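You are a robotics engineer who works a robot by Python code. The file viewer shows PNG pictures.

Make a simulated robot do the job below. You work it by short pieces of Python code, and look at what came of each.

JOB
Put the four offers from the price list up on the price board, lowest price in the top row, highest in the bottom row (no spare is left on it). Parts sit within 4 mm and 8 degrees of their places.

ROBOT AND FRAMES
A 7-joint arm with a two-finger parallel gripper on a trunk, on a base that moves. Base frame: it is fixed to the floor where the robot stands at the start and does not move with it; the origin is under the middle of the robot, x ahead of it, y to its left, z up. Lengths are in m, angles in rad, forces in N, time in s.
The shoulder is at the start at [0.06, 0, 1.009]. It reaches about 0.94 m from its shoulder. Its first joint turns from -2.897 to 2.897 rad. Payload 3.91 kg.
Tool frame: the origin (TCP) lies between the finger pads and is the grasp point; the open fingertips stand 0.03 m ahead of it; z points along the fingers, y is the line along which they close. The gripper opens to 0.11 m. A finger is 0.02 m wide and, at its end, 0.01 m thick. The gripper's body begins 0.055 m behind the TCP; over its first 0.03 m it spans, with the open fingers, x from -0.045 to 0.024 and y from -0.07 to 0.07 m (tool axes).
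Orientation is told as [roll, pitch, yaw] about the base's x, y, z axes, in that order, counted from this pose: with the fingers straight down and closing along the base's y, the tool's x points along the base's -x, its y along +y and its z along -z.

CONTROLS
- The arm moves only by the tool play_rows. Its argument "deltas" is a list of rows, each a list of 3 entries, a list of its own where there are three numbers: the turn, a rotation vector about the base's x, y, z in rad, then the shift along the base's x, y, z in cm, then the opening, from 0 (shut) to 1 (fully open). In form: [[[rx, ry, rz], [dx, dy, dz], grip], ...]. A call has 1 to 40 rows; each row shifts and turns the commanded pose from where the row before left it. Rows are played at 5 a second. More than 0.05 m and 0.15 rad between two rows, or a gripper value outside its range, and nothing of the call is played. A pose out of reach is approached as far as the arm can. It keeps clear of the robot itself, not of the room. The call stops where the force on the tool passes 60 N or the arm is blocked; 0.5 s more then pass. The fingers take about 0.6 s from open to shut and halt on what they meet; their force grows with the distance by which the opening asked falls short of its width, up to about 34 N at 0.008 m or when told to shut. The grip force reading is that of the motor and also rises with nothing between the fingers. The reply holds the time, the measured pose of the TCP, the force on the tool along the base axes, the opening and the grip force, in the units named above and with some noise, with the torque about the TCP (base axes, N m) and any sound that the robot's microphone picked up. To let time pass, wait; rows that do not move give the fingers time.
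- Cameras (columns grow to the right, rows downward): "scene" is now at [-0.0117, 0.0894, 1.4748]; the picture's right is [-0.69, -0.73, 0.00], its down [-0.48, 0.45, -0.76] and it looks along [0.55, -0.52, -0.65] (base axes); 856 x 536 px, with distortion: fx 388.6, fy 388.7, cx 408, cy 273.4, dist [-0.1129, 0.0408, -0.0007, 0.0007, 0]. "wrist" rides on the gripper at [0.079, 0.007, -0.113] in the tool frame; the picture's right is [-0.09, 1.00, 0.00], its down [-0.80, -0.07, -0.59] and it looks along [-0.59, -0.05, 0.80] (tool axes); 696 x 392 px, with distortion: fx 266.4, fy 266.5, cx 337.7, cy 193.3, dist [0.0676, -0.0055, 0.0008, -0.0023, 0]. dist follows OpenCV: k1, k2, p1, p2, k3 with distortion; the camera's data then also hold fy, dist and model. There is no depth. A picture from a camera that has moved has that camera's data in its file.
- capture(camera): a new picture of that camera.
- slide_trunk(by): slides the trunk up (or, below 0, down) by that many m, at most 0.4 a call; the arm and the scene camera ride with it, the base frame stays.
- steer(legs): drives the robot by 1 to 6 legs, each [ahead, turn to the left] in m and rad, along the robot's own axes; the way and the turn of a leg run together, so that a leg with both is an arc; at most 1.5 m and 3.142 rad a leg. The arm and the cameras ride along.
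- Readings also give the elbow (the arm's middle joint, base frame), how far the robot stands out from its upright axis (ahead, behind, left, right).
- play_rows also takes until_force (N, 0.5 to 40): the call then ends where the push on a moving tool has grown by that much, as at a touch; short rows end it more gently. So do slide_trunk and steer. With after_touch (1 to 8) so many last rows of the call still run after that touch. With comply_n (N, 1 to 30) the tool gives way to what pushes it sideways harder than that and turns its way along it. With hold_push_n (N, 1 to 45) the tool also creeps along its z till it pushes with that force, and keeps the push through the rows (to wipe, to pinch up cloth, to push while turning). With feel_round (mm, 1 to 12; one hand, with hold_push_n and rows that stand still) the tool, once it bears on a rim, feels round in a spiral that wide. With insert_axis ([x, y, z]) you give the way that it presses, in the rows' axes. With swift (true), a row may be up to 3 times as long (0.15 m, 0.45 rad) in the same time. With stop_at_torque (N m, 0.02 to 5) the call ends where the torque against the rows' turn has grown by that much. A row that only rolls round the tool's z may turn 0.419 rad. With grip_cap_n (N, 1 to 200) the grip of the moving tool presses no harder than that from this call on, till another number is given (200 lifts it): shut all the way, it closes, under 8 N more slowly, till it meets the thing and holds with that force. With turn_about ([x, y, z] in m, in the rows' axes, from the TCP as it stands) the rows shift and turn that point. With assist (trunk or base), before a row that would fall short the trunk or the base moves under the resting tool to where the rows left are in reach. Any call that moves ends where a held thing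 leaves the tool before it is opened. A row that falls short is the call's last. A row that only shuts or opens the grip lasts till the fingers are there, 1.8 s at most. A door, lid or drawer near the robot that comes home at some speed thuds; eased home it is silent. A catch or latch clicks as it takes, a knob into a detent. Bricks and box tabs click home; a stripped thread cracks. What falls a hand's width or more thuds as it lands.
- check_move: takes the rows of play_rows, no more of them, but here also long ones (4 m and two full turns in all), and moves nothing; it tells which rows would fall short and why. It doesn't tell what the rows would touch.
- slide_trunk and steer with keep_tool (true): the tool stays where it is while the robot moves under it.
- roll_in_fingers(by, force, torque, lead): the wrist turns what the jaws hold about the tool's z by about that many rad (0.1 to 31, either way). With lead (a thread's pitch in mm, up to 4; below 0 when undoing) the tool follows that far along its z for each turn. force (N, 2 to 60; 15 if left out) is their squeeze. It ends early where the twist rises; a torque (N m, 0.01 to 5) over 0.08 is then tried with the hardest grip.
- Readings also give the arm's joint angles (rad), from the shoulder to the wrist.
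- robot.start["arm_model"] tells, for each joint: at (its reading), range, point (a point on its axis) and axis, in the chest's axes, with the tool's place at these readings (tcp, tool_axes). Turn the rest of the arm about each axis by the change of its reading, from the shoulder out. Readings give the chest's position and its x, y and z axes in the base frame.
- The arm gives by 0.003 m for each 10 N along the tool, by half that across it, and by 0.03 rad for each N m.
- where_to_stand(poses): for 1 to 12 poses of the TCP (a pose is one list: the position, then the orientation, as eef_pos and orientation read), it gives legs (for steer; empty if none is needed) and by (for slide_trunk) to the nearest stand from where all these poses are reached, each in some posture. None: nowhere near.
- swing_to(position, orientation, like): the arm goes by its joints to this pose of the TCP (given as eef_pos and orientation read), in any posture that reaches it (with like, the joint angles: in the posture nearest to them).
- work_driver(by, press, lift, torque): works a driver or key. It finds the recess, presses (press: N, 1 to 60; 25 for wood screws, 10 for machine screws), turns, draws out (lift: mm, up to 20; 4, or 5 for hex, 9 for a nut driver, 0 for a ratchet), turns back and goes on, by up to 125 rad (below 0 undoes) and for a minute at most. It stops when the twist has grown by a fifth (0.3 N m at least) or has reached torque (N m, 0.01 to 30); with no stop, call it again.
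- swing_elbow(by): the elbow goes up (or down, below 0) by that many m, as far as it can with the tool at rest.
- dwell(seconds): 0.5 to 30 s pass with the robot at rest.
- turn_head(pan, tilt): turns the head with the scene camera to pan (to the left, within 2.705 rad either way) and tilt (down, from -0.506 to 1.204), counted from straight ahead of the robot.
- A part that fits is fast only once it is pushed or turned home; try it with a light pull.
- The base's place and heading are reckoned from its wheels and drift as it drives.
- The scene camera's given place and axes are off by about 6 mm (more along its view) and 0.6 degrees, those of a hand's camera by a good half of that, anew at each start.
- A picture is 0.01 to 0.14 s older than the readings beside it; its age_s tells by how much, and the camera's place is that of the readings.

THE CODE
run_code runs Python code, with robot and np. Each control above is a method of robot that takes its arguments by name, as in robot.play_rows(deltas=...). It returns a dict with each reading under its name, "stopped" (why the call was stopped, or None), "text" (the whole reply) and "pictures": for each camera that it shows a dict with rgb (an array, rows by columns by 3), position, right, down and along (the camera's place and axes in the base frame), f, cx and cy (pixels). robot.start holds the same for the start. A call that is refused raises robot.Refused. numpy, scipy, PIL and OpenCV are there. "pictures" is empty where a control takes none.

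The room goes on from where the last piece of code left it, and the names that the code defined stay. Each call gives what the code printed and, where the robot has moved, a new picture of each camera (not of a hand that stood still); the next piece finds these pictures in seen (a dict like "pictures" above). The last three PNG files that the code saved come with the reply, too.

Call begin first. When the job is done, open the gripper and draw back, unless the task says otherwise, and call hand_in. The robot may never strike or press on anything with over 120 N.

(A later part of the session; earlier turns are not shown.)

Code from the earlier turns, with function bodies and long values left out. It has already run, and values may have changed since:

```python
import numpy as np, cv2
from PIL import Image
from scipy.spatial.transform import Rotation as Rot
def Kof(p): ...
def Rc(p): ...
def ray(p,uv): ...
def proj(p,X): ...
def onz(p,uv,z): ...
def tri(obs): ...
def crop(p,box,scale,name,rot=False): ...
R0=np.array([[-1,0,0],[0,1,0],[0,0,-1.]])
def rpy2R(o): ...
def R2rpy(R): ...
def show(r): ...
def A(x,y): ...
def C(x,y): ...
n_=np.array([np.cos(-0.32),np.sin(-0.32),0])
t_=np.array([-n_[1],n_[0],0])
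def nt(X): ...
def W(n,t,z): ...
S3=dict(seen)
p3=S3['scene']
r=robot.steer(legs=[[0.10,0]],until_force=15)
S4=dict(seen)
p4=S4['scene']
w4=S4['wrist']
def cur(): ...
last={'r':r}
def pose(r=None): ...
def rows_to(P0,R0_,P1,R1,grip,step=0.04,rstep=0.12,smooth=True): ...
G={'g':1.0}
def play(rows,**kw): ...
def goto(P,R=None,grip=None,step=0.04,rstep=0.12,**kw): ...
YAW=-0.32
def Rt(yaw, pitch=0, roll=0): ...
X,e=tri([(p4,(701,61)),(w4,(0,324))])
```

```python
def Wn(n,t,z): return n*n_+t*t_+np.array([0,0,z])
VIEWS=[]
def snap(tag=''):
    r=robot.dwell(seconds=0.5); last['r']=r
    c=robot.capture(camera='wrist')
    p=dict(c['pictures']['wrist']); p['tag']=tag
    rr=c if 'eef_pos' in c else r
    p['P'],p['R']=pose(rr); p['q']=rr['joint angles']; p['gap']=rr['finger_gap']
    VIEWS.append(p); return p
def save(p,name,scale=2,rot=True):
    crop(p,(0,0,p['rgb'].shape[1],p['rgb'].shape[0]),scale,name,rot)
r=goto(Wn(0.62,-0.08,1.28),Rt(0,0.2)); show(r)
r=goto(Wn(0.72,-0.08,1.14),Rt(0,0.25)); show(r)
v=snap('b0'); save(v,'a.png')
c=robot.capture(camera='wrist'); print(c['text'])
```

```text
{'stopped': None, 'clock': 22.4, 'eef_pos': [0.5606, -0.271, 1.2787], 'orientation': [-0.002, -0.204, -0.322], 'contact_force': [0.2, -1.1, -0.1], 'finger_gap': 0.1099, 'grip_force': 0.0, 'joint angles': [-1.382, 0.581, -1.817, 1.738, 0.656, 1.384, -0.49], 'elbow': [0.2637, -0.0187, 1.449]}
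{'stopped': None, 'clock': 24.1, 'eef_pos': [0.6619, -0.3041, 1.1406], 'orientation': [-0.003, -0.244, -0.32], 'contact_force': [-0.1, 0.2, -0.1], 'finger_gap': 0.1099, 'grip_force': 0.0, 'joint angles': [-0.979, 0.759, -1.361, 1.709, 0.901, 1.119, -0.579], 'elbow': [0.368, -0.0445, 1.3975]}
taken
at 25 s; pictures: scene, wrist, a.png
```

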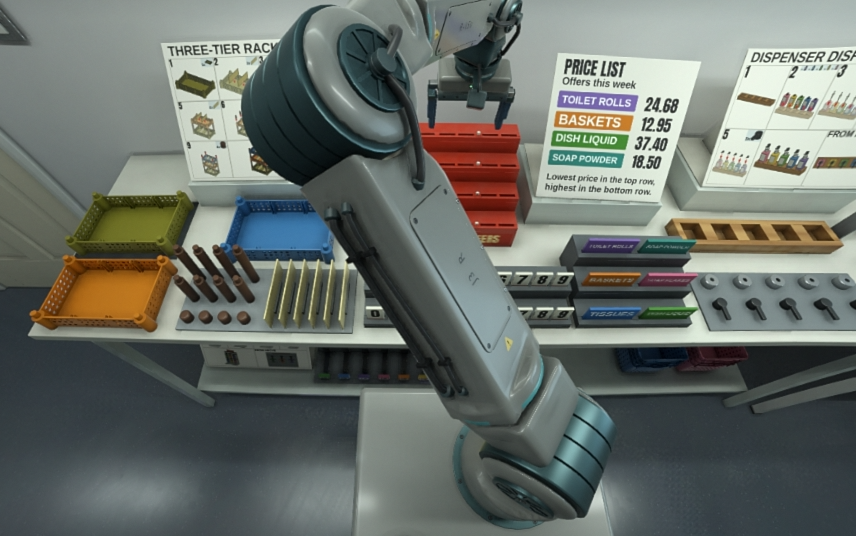

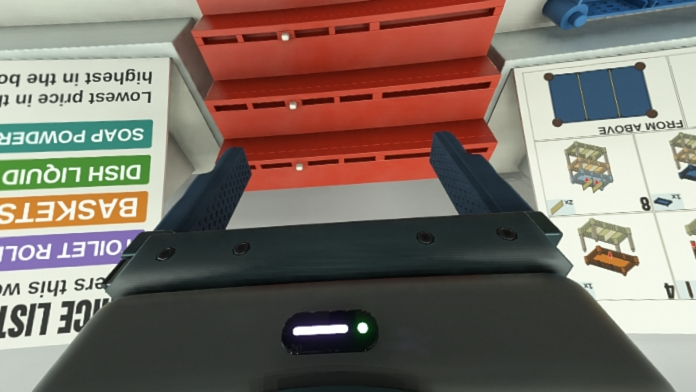

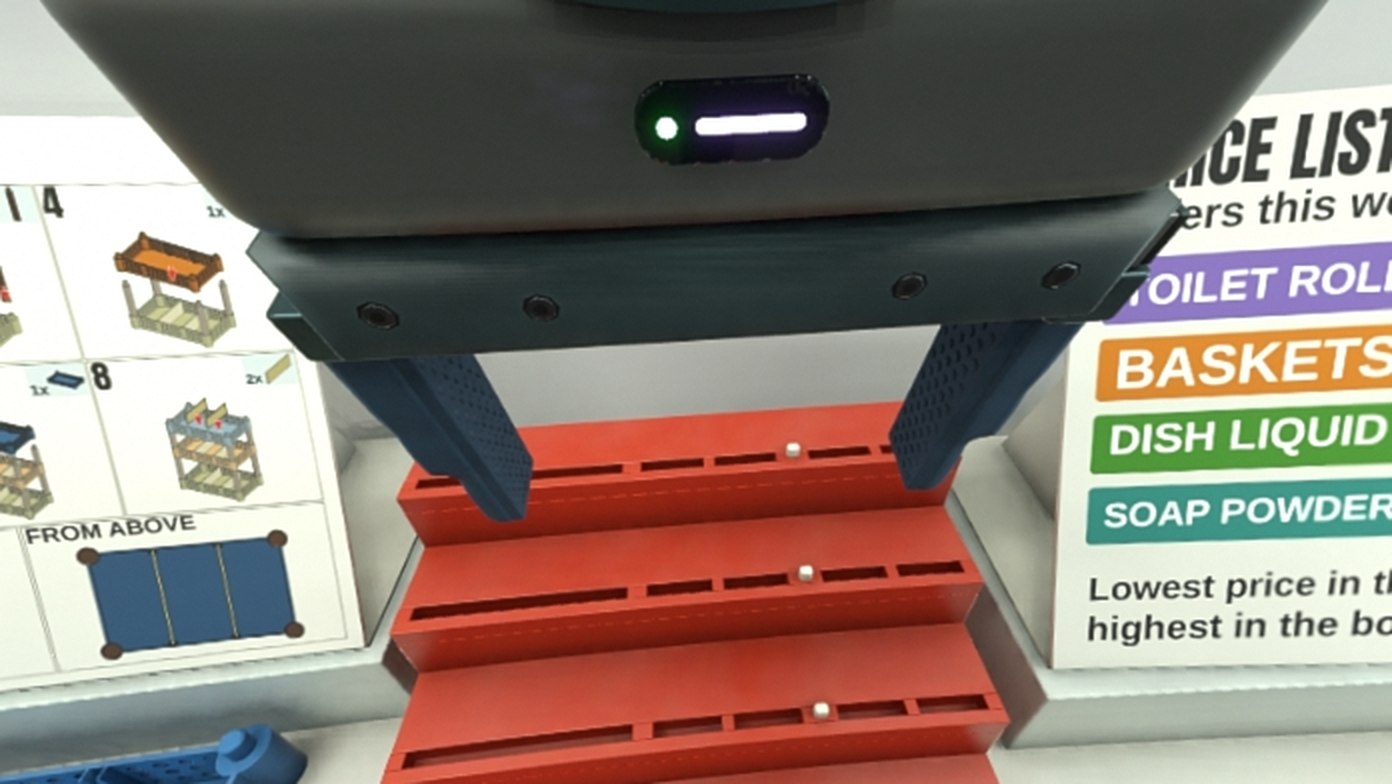

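```python
def view(n,t,z,yaw,pitch=0,roll=0,tag=''):
    r=goto(Wn(n,t,z),Rt(yaw,pitch,roll)); return snap(tag)
vs=[view(0.72,-0.08,1.10,0,0,tag='b1'),
    view(0.66,-0.13,1.07,0,0.1,tag='b2'),
    view(0.66,-0.02,1.10,0,0.15,tag='b3'),
    view(0.72,-0.08,1.13,-0.8,0.0,tag='b4'),
    view(0.74,-0.10,1.13,-np.pi/2,0.0,tag='b5'),
    view(0.73,-0.02,1.14,-np.pi/2,0.0,tag='b6')]
def mosaic(vs,name,cols=2,h=260,rot=False):
    ims=[v['rgb'][:h] for v in vs]
    while len(ims)%cols: ims.append(np.zeros_like(ims[0]))
    Image.fromarray(np.vstack([np.hstack(ims[i:i+cols]) for i in range(0,len(ims),cols)])).save(name)
mosaic(vs,'a.png')
for v in vs: print(nt(v['P']),v['q'])
```

```text
[ 0.719 -0.077  1.1  ] [-0.85, 0.862, -1.262, 1.593, 0.845, 1.319, -0.531]
[ 0.662 -0.132  1.073] [-0.92, 0.768, -1.325, 1.922, 0.902, 1.082, -0.766]
[ 0.659 -0.021  1.098] [-1.199, 0.778, -1.401, 1.888, 0.897, 1.1, -0.511]
[ 0.72  -0.079  1.129] [-0.876, 0.939, -1.424, 1.538, 0.934, 1.468, 0.222]
[ 0.74  -0.099  1.131] [-0.803, 1.045, -1.511, 1.461, 1.038, 1.573, 0.927]
[ 0.73  -0.021  1.141] [-0.935, 1.058, -1.543, 1.438, 1.059, 1.621, 1.073]
at 36 s; pictures: scene, wrist, a.png
```

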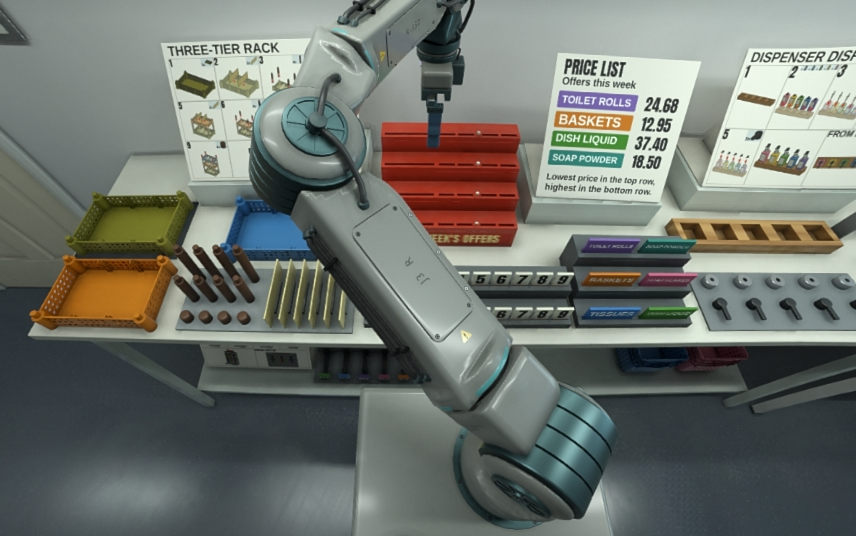

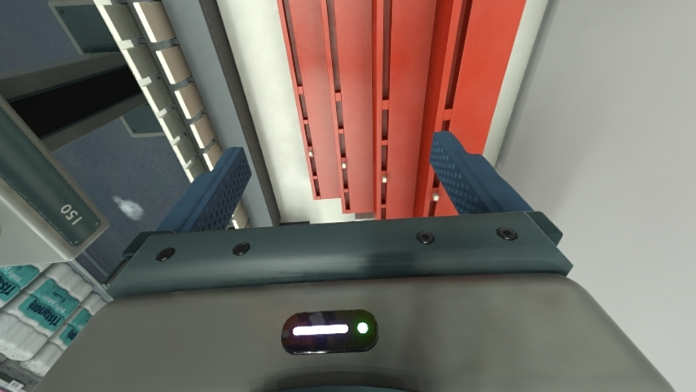

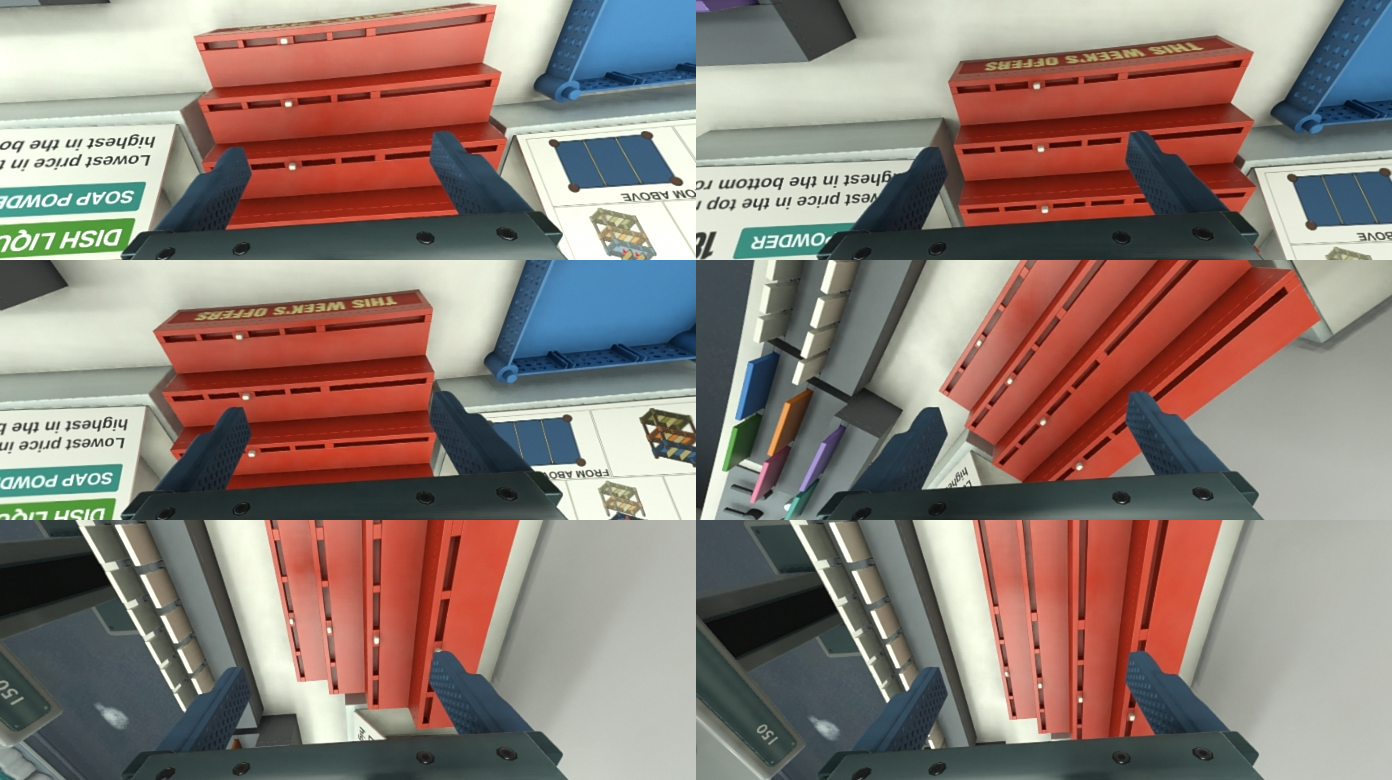

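```python
vs=[view(0.70,-0.15,1.08,-np.pi/2,0.0,tag='b7'),
    view(0.72,-0.10,1.17,-0.4,0.1,tag='b8'),
    view(0.72,-0.08,1.13,0.8,0.0,tag='b9'),
    view(0.74,-0.12,1.14,np.pi/2,0.0,tag='b10'),
    view(0.70,-0.02,1.12,np.pi/2,0.0,tag='b11'),
    view(0.68,-0.14,1.07,np.pi/2,0.0,tag='b12')]
mosaic(vs,'a.png')
for v in vs: print(nt(v['P']),v['q'])
```

```text
[ 0.699 -0.15   1.08 ] [-0.808, 1.061, -1.499, 1.7, 1.068, 1.443, 0.728]
[ 0.722 -0.097  1.168] [-0.888, 0.831, -1.433, 1.562, 0.883, 1.395, -0.18]
[ 0.719 -0.083  1.129] [-0.787, 0.735, -1.131, 1.543, 0.679, 1.307, -1.227]
[ 0.739 -0.12   1.14 ] [-0.609, 0.686, -0.965, 1.449, 0.569, 1.304, -1.969]
[ 0.702 -0.02   1.122] [-0.853, 0.635, -0.969, 1.595, 0.55, 1.206, -1.796]
[ 0.678 -0.139  1.07 ] [-0.66, 0.618, -0.953, 1.787, 0.588, 1.047, -2.086]
at 51 s; pictures: scene, wrist, a.png
```

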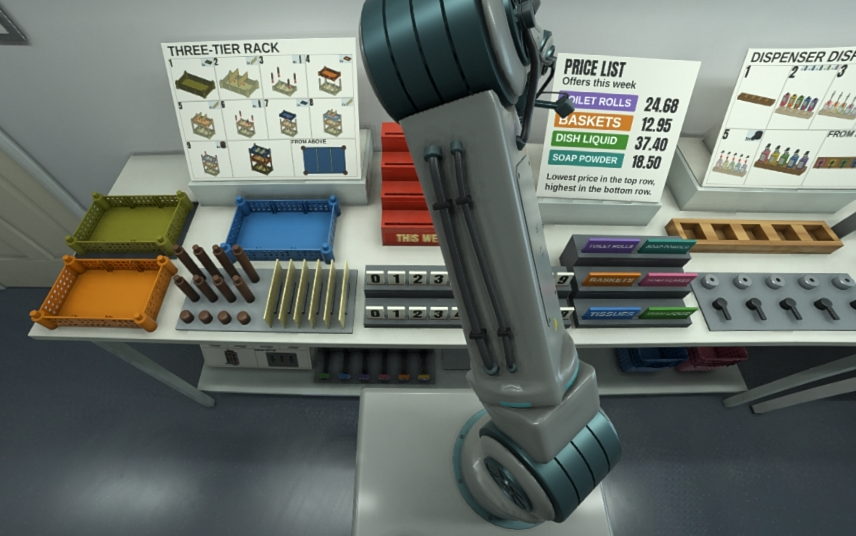

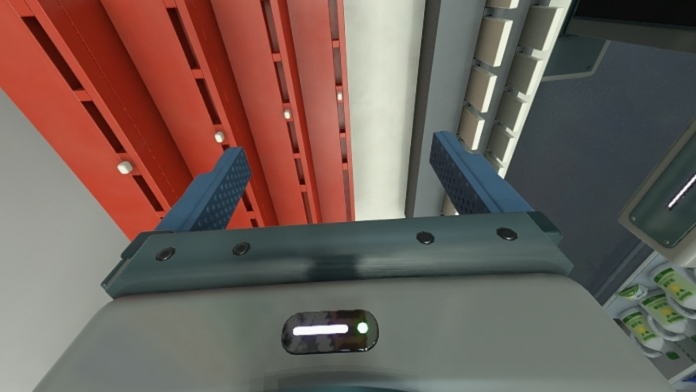

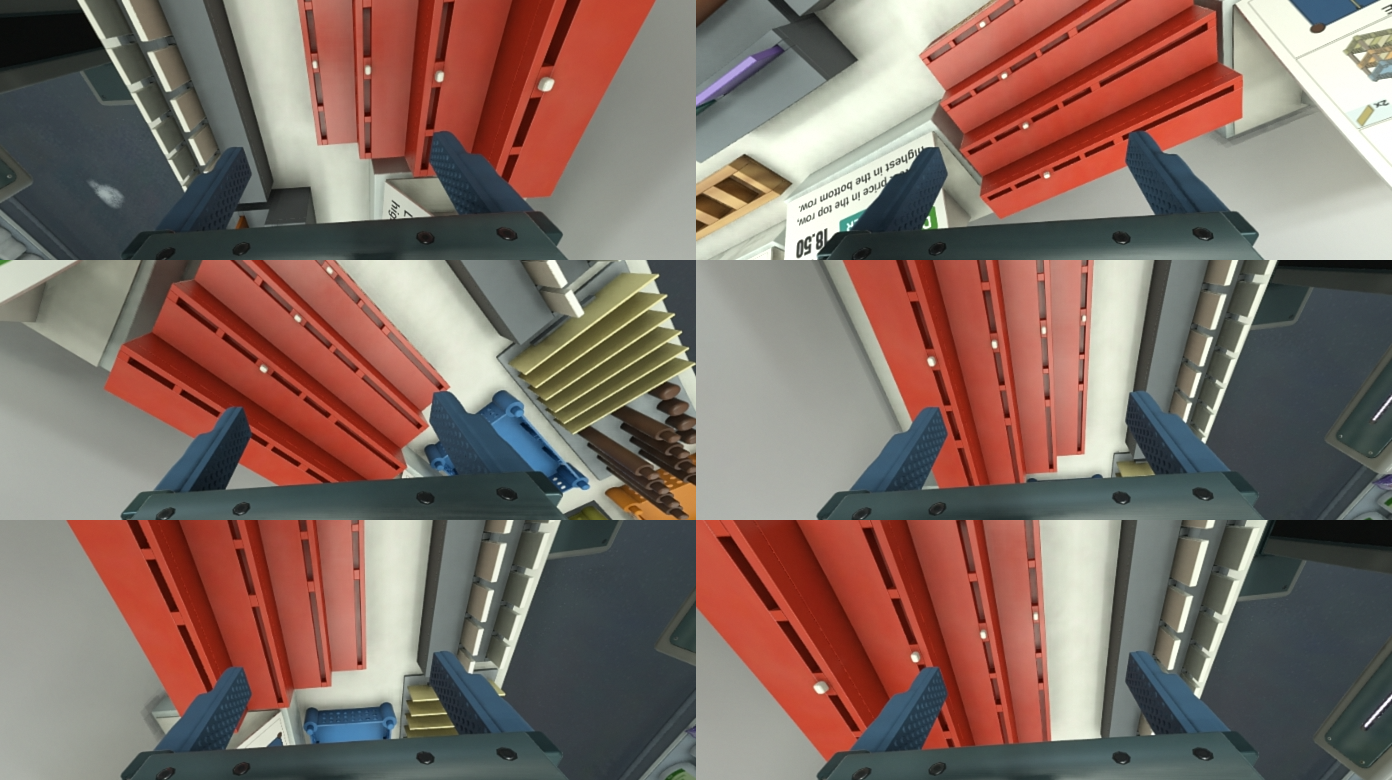

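```python
from scipy import ndimage as ndi
from scipy.optimize import least_squares
def dots(p):
    im=p['rgb'].astype(float)
    ratio=(im[...,1]+im[...,2])/2/(im[...,0]+1)
    red=(ratio<0.62)&(im[...,0]>50)
    m=(ratio>0.62)
    lab,n=ndi.label(m); out=[]
    for i,sl in enumerate(ndi.find_objects(lab)):
        mm=lab==i+1; a=mm.sum()
        if 8<a<400 and im[...,1][mm].max()>170:
            ring=ndi.binary_dilation(mm,iterations=4)&~ndi.binary_dilation(mm,iterations=2)
            if red[ring].mean()>0.85:
                d=ndi.binary_dilation(mm,iterations=2)
                wgt=np.clip((ratio-0.5)/0.25,0,1)*d
                ys,xs=np.nonzero(wgt); ww=wgt[ys,xs]
                out.append((np.array([xs@ww,ys@ww])/ww.sum(),a))
    return out
D0=[Wn(0.665+0.051*k,-0.14,0.902+0.042*k) for k in range(4)]
obs=[]
for i,v in enumerate(VIEWS):
    ds=dots(v); pr=proj(v,D0)
    s=''
    for uv,a in ds:
        e=np.linalg.norm(pr-uv,axis=1); k=e.argmin()
        if e[k]<22: obs.append((i,k,uv)); s+=f' {k}:{(uv-pr[k]).round(0)}a{a}'
    print(v['tag'],s)
# camera in tool frame
for v in VIEWS[:4]:
    print((v['R'].T@(v['position']-v['P'])).round(4), Rot.from_matrix(v['R'].T@Rc(v)).as_rotvec().round(4))
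```

```text
b0  1:[16.  8.]a52 2:[14.  3.]a45 3:[13. -1.]a41
b1  0:[15. 13.]a52 1:[14.  8.]a39 2:[14.  4.]a43
b2  0:[12.  7.]a39 1:[12.  2.]a38 2:[11. -1.]a40
b3  0:[17.  7.]a41 1:[15.  3.]a39 2:[14. -1.]a37
b4  1:[14. -5.]a30 2:[14. -7.]a32 3:[13. -8.]a39
b5  2:[  8. -17.]a40
b6  1:[  7. -11.]a26 2:[  7. -13.]a29 3:[  7. -14.]a39
b7  0:[  9. -17.]a44 1:[ 10. -19.]a54
b8  0:[15.  4.]a40 1:[13.  2.]a32 2:[12. -1.]a29 3:[11. -3.]a34
b9  0:[ 1. 19.]a50 1:[ 3. 15.]a44 2:[ 6. 12.]a48
b10  1:[-10.  11.]a46 2:[-7. 11.]a49 3:[-4. 10.]a69
b11 
b12  0:[-11.   9.]a46 1:[-8.  8.]a52 2:[-4.  8.]a78 3:[4. 6.]a143
[ 0.0782  0.0082 -0.1148] [-0.4813 -0.5242  1.5996]
[ 0.0768  0.0063 -0.1138] [-0.4787 -0.5266  1.597 ]
[ 0.0798  0.0074 -0.1131] [-0.481  -0.5262  1.596 ]
[ 0.0783  0.009  -0.1143] [-0.4798 -0.5277  1.5978]
at 51 s; pictures: none, as the robot has not moved
```

```python
for i in range(8):
    r=robot.dwell(seconds=0.5); c=robot.capture(camera='wrist'); p=c['pictures']['wrist']
    P,R=pose(r)
    print(r['eef_pos'],r['orientation'],r['robot x, y, heading'],r['chest position'],p['position'],Rot.from_matrix(Rc(p)).as_rotvec().round(4),(R.T@(p['position']-P)).round(4))
print(c.keys()); print(r['text'])
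```

```text
[0.6003, -0.3457, 1.0704] [-0.001, -0.007, 1.254] [0.0804, -0.1594, -0.312] [0.0779, -0.1584, 1.1273] [ 0.5681 -0.4183  1.1839] [0.5788 2.8043 0.9372] [ 0.0782  0.0079 -0.1141]
[0.6003, -0.3457, 1.0704] [-0.001, -0.007, 1.254] [0.0804, -0.1594, -0.312] [0.0779, -0.1584, 1.1273] [ 0.568  -0.4184  1.1839] [0.5789 2.8042 0.9371] [ 0.0783  0.0079 -0.1141]
[0.6003, -0.3458, 1.0704] [-0.001, -0.007, 1.254] [0.0804, -0.1594, -0.312] [0.0779, -0.1584, 1.1273] [ 0.568  -0.4184  1.184 ] [0.5789 2.8042 0.9371] [ 0.0783  0.008  -0.1142]
[0.6002, -0.3457, 1.0704] [-0.001, -0.007, 1.252] [0.0804, -0.1594, -0.312] [0.0779, -0.1584, 1.1273] [ 0.568  -0.4184  1.1839] [0.579  2.8042 0.9372] [ 0.0783  0.0077 -0.1141]
[0.6003, -0.3457, 1.0704] [-0.001, -0.007, 1.254] [0.0804, -0.1594, -0.312] [0.0779, -0.1584, 1.1273] [ 0.568  -0.4184  1.184 ] [0.5789 2.8042 0.9371] [ 0.0783  0.0079 -0.1142]
[0.6003, -0.3457, 1.0704] [-0.001, -0.007, 1.254] [0.0804, -0.1594, -0.312] [0.0779, -0.1584, 1.1273] [ 0.5681 -0.4184  1.1839] [0.5789 2.8043 0.9372] [ 0.0783  0.0078 -0.1141]
[0.6002, -0.3457, 1.0704] [-0.001, -0.007, 1.254] [0.0804, -0.1594, -0.312] [0.0779, -0.1584, 1.1273] [ 0.568  -0.4184  1.184 ] [0.5789 2.8042 0.9372] [ 0.0783  0.0078 -0.1142]
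[0.6003, -0.3457, 1.0704] [-0.001, -0.007, 1.254] [0.0804, -0.1594, -0.312] [0.0779, -0.1584, 1.1273] [ 0.5681 -0.4184  1.1839] [0.5789 2.8042 0.9372] [ 0.0783  0.0078 -0.1141]
dict_keys(['stopped', 'text', 'taken', 'pictures'])
clock: 55.0
eef_pos: [0.6003, -0.3457, 1.0704]
orientation: [-0.001, -0.007, 1.254]
contact_force: [-0.2, -1.5, 0.3]
mean force: [0.4, 0.1, 0.21]
wrist_torque: [-0.02, -0.02, -0.02]
finger_gap: 0.1099
grip_force: 0.0
joint angles: [-0.661, 0.618, -0.953, 1.787, 0.588, 1.047, -2.086]
elbow: [0.3661, -0.1278, 1.4243]
trunk travel left (down, up): [-0.573, 0.037]
robot x, y, heading: [0.0804, -0.1594, -0.312]
stands out: [0.625, 0.255, 0.258, 0.258]
chest position: [0.0779, -0.1584, 1.1273]
chest axes: [[0.9498, -0.313, -0.0001], [0.313, 0.9498, -0.0001], [0.0001, 0.0001, 1.0]]
head pan, tilt: [-0.002, 1.0]
at 55 s; pictures: scene, wrist
```

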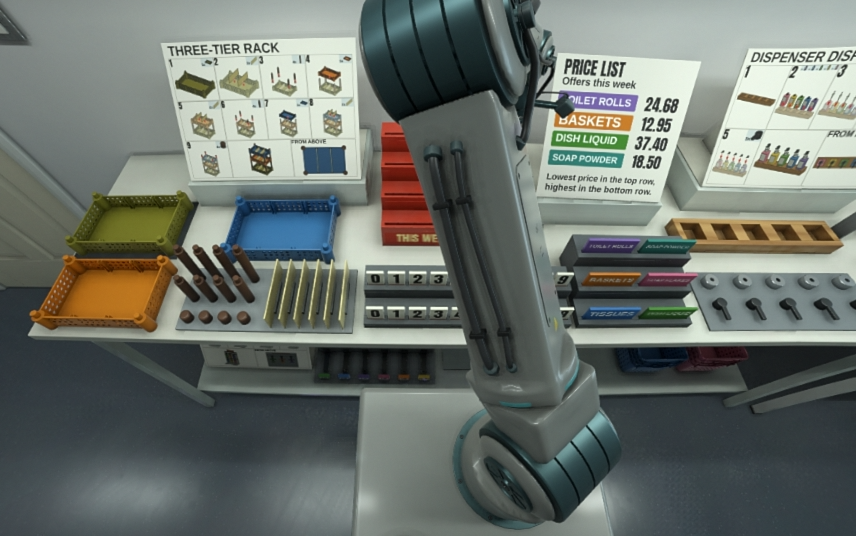

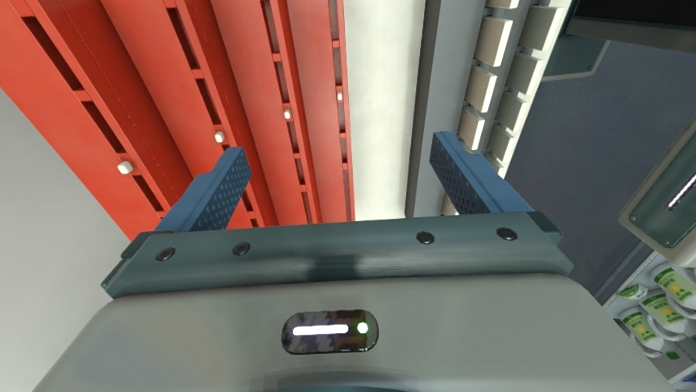

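```python
def corrected(v,x,mode):
    q=dict(v)
    if mode=='cam':
        R=Rc(v); P=np.array(v['position'])
    else:
        R=v['R']@RTC; P=v['P']+v['R']@PTC
    q['position']=P+R@x[:3]
    R=R@Rot.from_rotvec(x[3:6]).as_matrix()
    q['right'],q['down'],q['along']=R.T
    return q
PTC=np.mean([v['R'].T@(v['position']-v['P']) for v in VIEWS],0)
RTC=Rot.from_matrix([v['R'].T@Rc(v) for v in VIEWS]).mean().as_matrix()
for v in VIEWS: print(v['tag'],((v['position']-v['P']-v['R']@PTC)*1000).round(1),(Rot.from_matrix(Rc(v)@(v['R']@RTC).T).as_rotvec()*1000).round(1))
D0=[np.array(tri([(VIEWS[i],uv) for i,kk,uv in obs if kk==k])[0]) for k in range(4)]
obs=[]
for i,v in enumerate(VIEWS):
    pr=proj(v,D0)
    for uv,a in dots(v):
        e=np.linalg.norm(pr-uv,axis=1); k=e.argmin()
        if e[k]<12: obs.append((i,k,uv))
for mode in ['cam','eef']:
    def res(x):
        cs=[corrected(v,x,mode) for v in VIEWS]; D=x[6:].reshape(4,3)
        return np.concatenate([proj(cs[i],D[k])-uv for i,k,uv in obs])
    s=least_squares(res,np.r_[np.zeros(6),np.ravel(D0)],x_scale=0.001)
    print(mode,len(obs),'rms',np.sqrt(np.mean(s.fun**2)),(s.x[:6]*1000).round(1))
    for k in range(4): print(np.round([s.x[6+3*k:9+3*k]@n_,s.x[6+3*k:9+3*k]@t_,s.x[8+3*k]],4))
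    globals()['sol_'+mode]=s
```

```text
b0 [0.4 0.8 0.9] [ 3.1  0.8 -0.5]
b1 [ 1.2 -1.5 -0.2] [-0.6  2.1  0.4]
b2 [-1.1  0.4 -1. ] [0.  0.5 1.6]
b3 [0.6 1.5 0.3] [-0.7  0.7 -0.7]
b4 [1.8 0.8 0.1] [-1.  0.  3.]
b5 [-0.8  1.9 -1.6] [-1.   2.7 -0.5]
b6 [ 0.8  0.2 -0.4] [ 1.8  0.7 -0.4]
b7 [-1.5  1.6 -0.5] [ 0.  -1.6 -1. ]
b8 [-1.3 -0.8  0.1] [ 0.  -2.4 -0.1]
b9 [ 1.2 -0.   0.3] [-0.1  2.7  0.2]
b10 [0.1 1.  1.5] [ 2.3 -0.8 -1.5]
b11 [-0.3  0.5  0.1] [ 0.  -1.1  1.5]
b12 [-0.3  0.3  0.1] [ 1.6 -0.  -1.4]
cam 37 rms 0.5343994288363578 [ 1.1  4.1 -1.8  6.5 -2.6  2.2]
[ 0.6765 -0.1285  0.8945]
[ 0.7269 -0.1285  0.9368]
[ 0.7772 -0.1287  0.9788]
[ 0.8272 -0.1291  1.0214]
eef 37 rms 0.4680186715819322 [-1.1  4.8 -3.5  1.4  5.3 -4.2]
[ 0.6775 -0.1291  0.9002]
[ 0.7271 -0.1292  0.942 ]
[ 0.7771 -0.1291  0.9833]
[ 0.8266 -0.1291  1.0253]
at 55 s; pictures: none, as the robot has not moved
```

```python
def basecam(v):
    R1=Rc(v); P1=np.array(v['position']); R2=v['R']@RTC; P2=v['P']+v['R']@PTC
    return (P1+P2)/2, Rot.from_matrix([R1,R2]).mean().as_matrix()
def setpose(v,P,R):
    q=dict(v); q['position']=P; q['right'],q['down'],q['along']=R.T; return q
def corr(v,x):
    P,R=basecam(v); return setpose(v,P+R@x[:3],R@Rot.from_rotvec(x[3:6]).as_matrix())
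def res(x):
    cs=[corr(v,x) for v in VIEWS]; D=x[6:].reshape(4,3)
    return np.concatenate([proj(cs[i],D[k])-uv for i,k,uv in obs])
s=least_squares(res,np.r_[np.zeros(6),np.ravel(D0)],x_scale=0.001)
print('rms',np.sqrt(np.mean(s.fun**2)),(s.x[:6]*1000).round(1))
HE=s.x[:6].copy(); DD=s.x[6:].reshape(4,3)
for d in DD: print(np.round([d@n_,d@t_,d[2]],4))
cov=np.linalg.inv(s.jac.T@s.jac)*np.mean(s.fun**2); print((np.sqrt(np.diag(cov))*1000).round(1))
def rect(p,n0,n1,t0,t1,z,res=0.00025):
    # picture: columns = t decreasing (left to right), rows = n decreasing
    ts=np.arange(t0,t1,-res); ns=np.arange(n1,n0,-res)
    T,N=np.meshgrid(ts,ns)
    X=N[...,None]*n_+T[...,None]*t_+np.array([0,0,z])
    uv=proj(p,X.reshape(-1,3)).reshape(N.shape+(2,)).astype(np.float32)
    return cv2.remap(p['rgb'],uv[...,0],uv[...,1],cv2.INTER_CUBIC)
ims=[]
for i,k in [(1,0),(2,0),(1,1),(2,1),(0,1),(0,2),(8,2),(0,3),(8,3),(7,3),(12,3)]:
    d=DD[k]; ims.append(rect(corr(VIEWS[i],HE),d@n_-0.013,d@n_+0.013,0.10,-0.24,d[2]-0.004))
Image.fromarray(np.vstack(ims)).save('a.png')
```

```text
rms 0.3339022497141282 [ 0.   4.4 -2.6  4.   1.3 -1. ]
[ 0.677  -0.1288  0.8973]
[ 0.727  -0.1289  0.9394]
[ 0.7771 -0.1289  0.9811]
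[ 0.8269 -0.1291  1.0234]
[0.6 0.6 0.7 1.2 2.1 1.2 0.1 0.2 1.  0.1 0.1 0.9 0.2 0.1 0.9 0.2 0.2 0.9]
at 55 s; pictures: a.png
```

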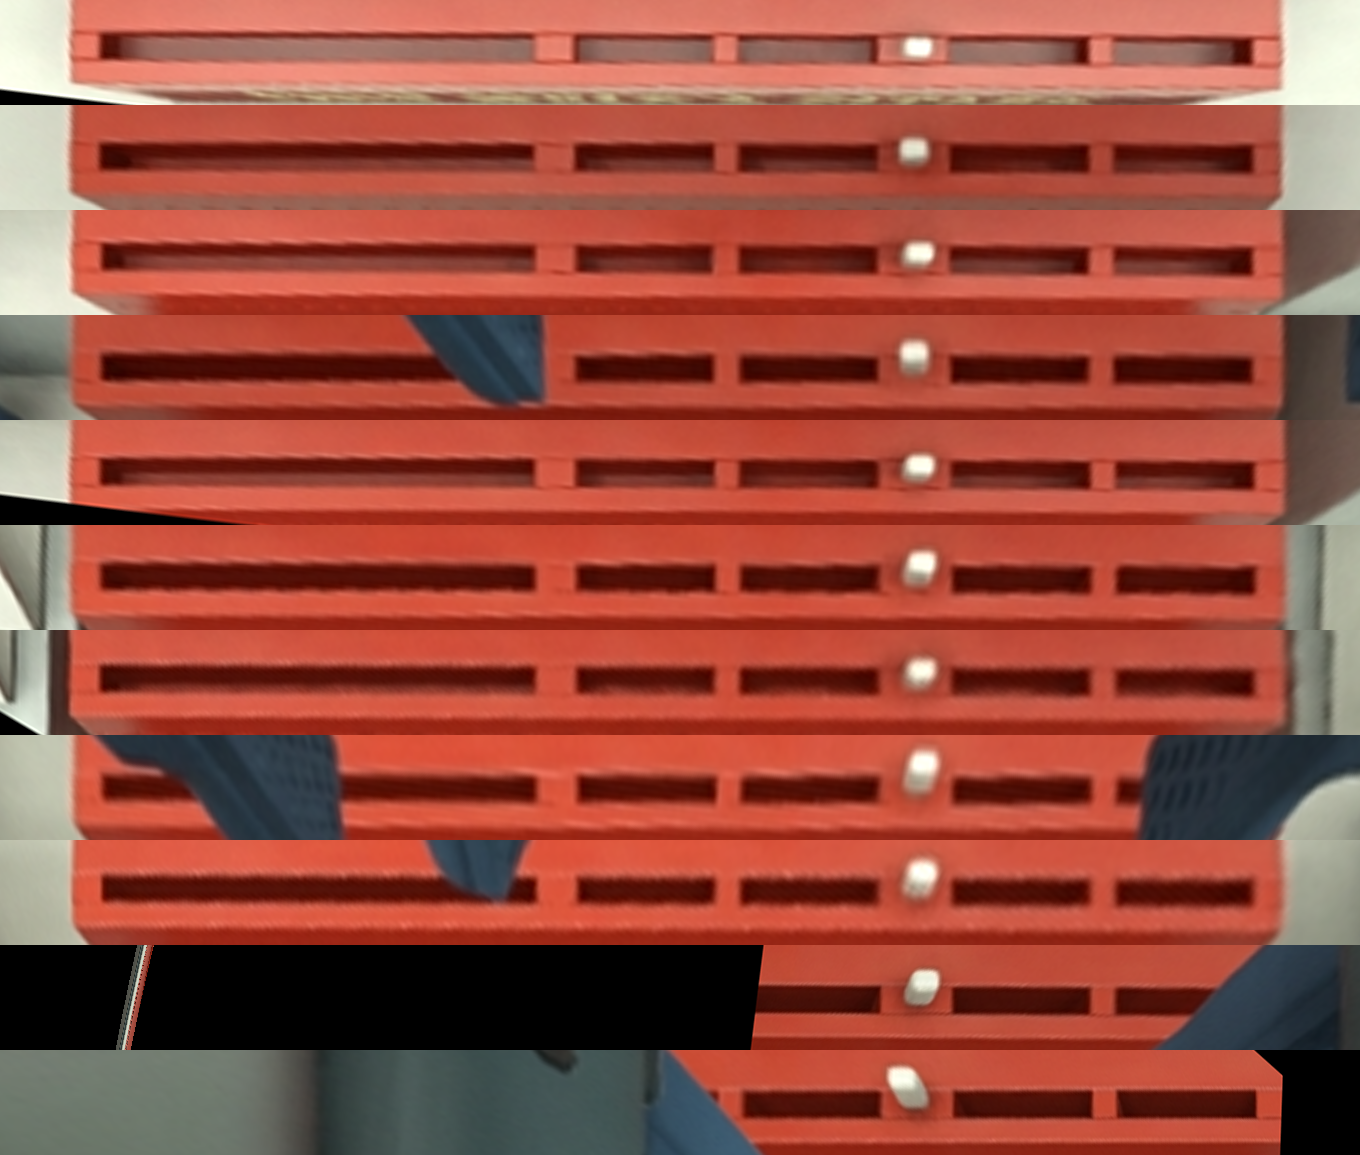

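```python
vs=[view(0.56,-0.10,1.08,0.6,0.0,tag='r0'),
    view(0.50,0.03,1.00,0,0.0,tag='r1'),
    view(0.50,-0.12,1.00,0,0.0,tag='r2'),
    view(0.50,-0.27,1.00,0,0.0,tag='r3'),
    view(0.53,-0.42,1.04,0,0.0,tag='r4'),
    view(0.53,-0.53,1.04,0,0.0,tag='r5'),
    view(0.52,-0.50,1.04,-np.pi/2,0.0,tag='r6'),
    view(0.50,-0.27,1.00,-np.pi/2,0.0,tag='r7'),
    view(0.50,-0.12,1.00,-np.pi/2,0.0,tag='r8'),
    view(0.50,0.03,1.00,-np.pi/2,0.0,tag='r9')]
mosaic(vs,'a.png',h=240)
for v in vs: print(nt(v['P']),v['q'])
```

```text
[ 0.56  -0.101  1.08 ] [-1.216, 0.536, -1.421, 2.169, 0.649, 0.99, -1.168]
[0.499 0.032 1.001] [-1.56, 0.771, -1.375, 2.321, 1.005, 0.942, -0.489]
[ 0.501 -0.12   1.   ] [-1.176, 0.674, -1.393, 2.429, 0.962, 0.845, -0.927]
[ 0.5   -0.269  1.   ] [-0.641, 0.665, -1.3, 2.337, 0.918, 0.846, -1.307]
[ 0.531 -0.423  1.041] [-0.178, 0.749, -1.216, 1.958, 0.824, 1.054, -1.417]
[ 0.528 -0.528  1.041] [0.133, 0.869, -1.136, 1.684, 0.85, 1.162, -1.492]
[ 0.522 -0.503  1.038] [-0.021, 1.038, -1.398, 1.784, 1.07, 1.314, -0.087]
[ 0.501 -0.267  1.002] [-0.724, 1.002, -1.539, 2.339, 1.161, 1.171, 0.059]
[ 0.499 -0.121  1.   ] [-1.213, 1.066, -1.616, 2.436, 1.201, 1.222, 0.403]
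[0.5   0.029 0.996] [-1.583, 1.157, -1.587, 2.325, 1.244, 1.306, 0.866]
at 79 s; pictures: scene, wrist, a.png
```

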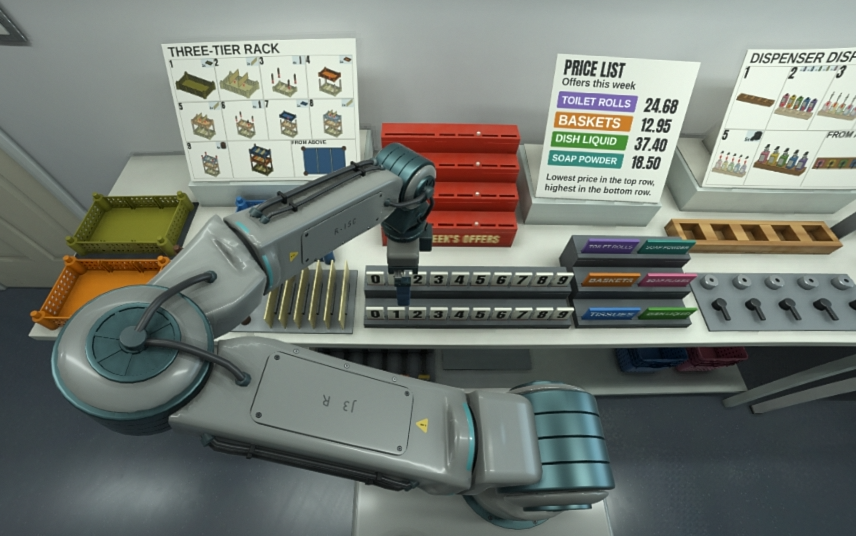

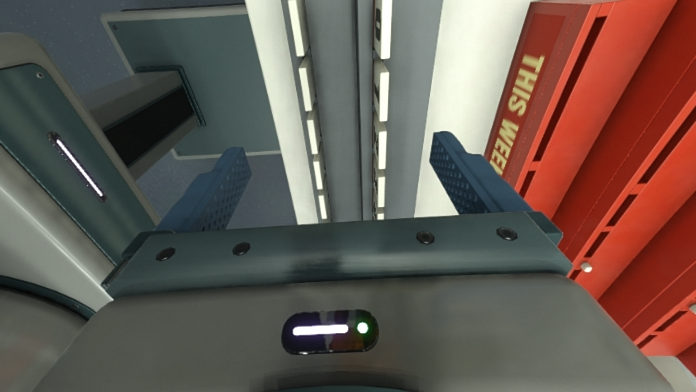

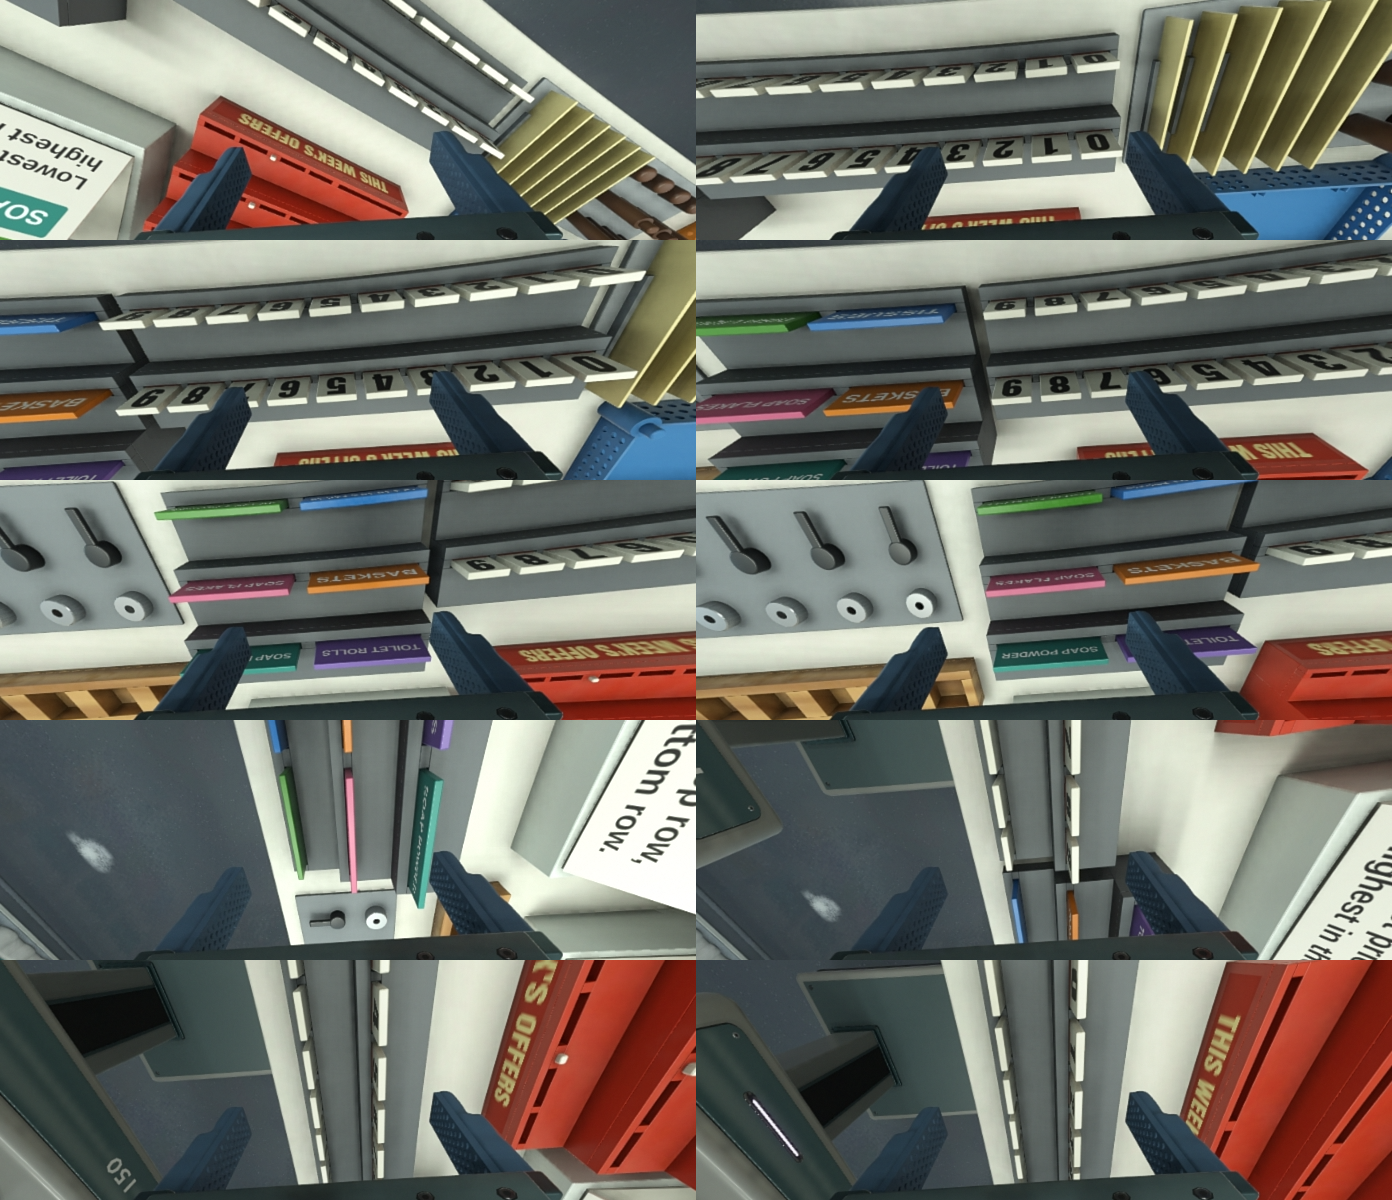

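```python
VI={v['tag']:i for i,v in enumerate(VIEWS)}
ims=[]
for tag,nc,z in [('r0',0.465,0.888),('r1',0.465,0.888),('r2',0.465,0.888),('r3',0.465,0.888),('r7',0.465,0.888),('r8',0.465,0.888),('r9',0.465,0.888),
                 ('r0',0.525,0.922),('r1',0.525,0.922),('r2',0.525,0.922),('r3',0.525,0.922),('r7',0.525,0.922),('r8',0.525,0.922),('r9',0.525,0.922)]:
    ims.append(rect(corr(VIEWS[VI[tag]],HE),nc-0.015,nc+0.015,0.14,-0.36,z,res=1/3000)[:90,:1500])
Image.fromarray(np.vstack(ims)).save('a.png')
ims=[]
for nc,z in [(0.465,0.888),(0.525,0.922),(0.585,0.956)]:
  for tag in ['r3','r4','r5','r6']:
    ims.append(rect(corr(VIEWS[VI[tag]],HE),nc-0.015,nc+0.015,-0.30,-0.62,z,res=1/3000)[:90,:960])
Image.fromarray(np.vstack(ims)).save('b.png')
```

```text
at 79 s; pictures: a.png, b.png
```

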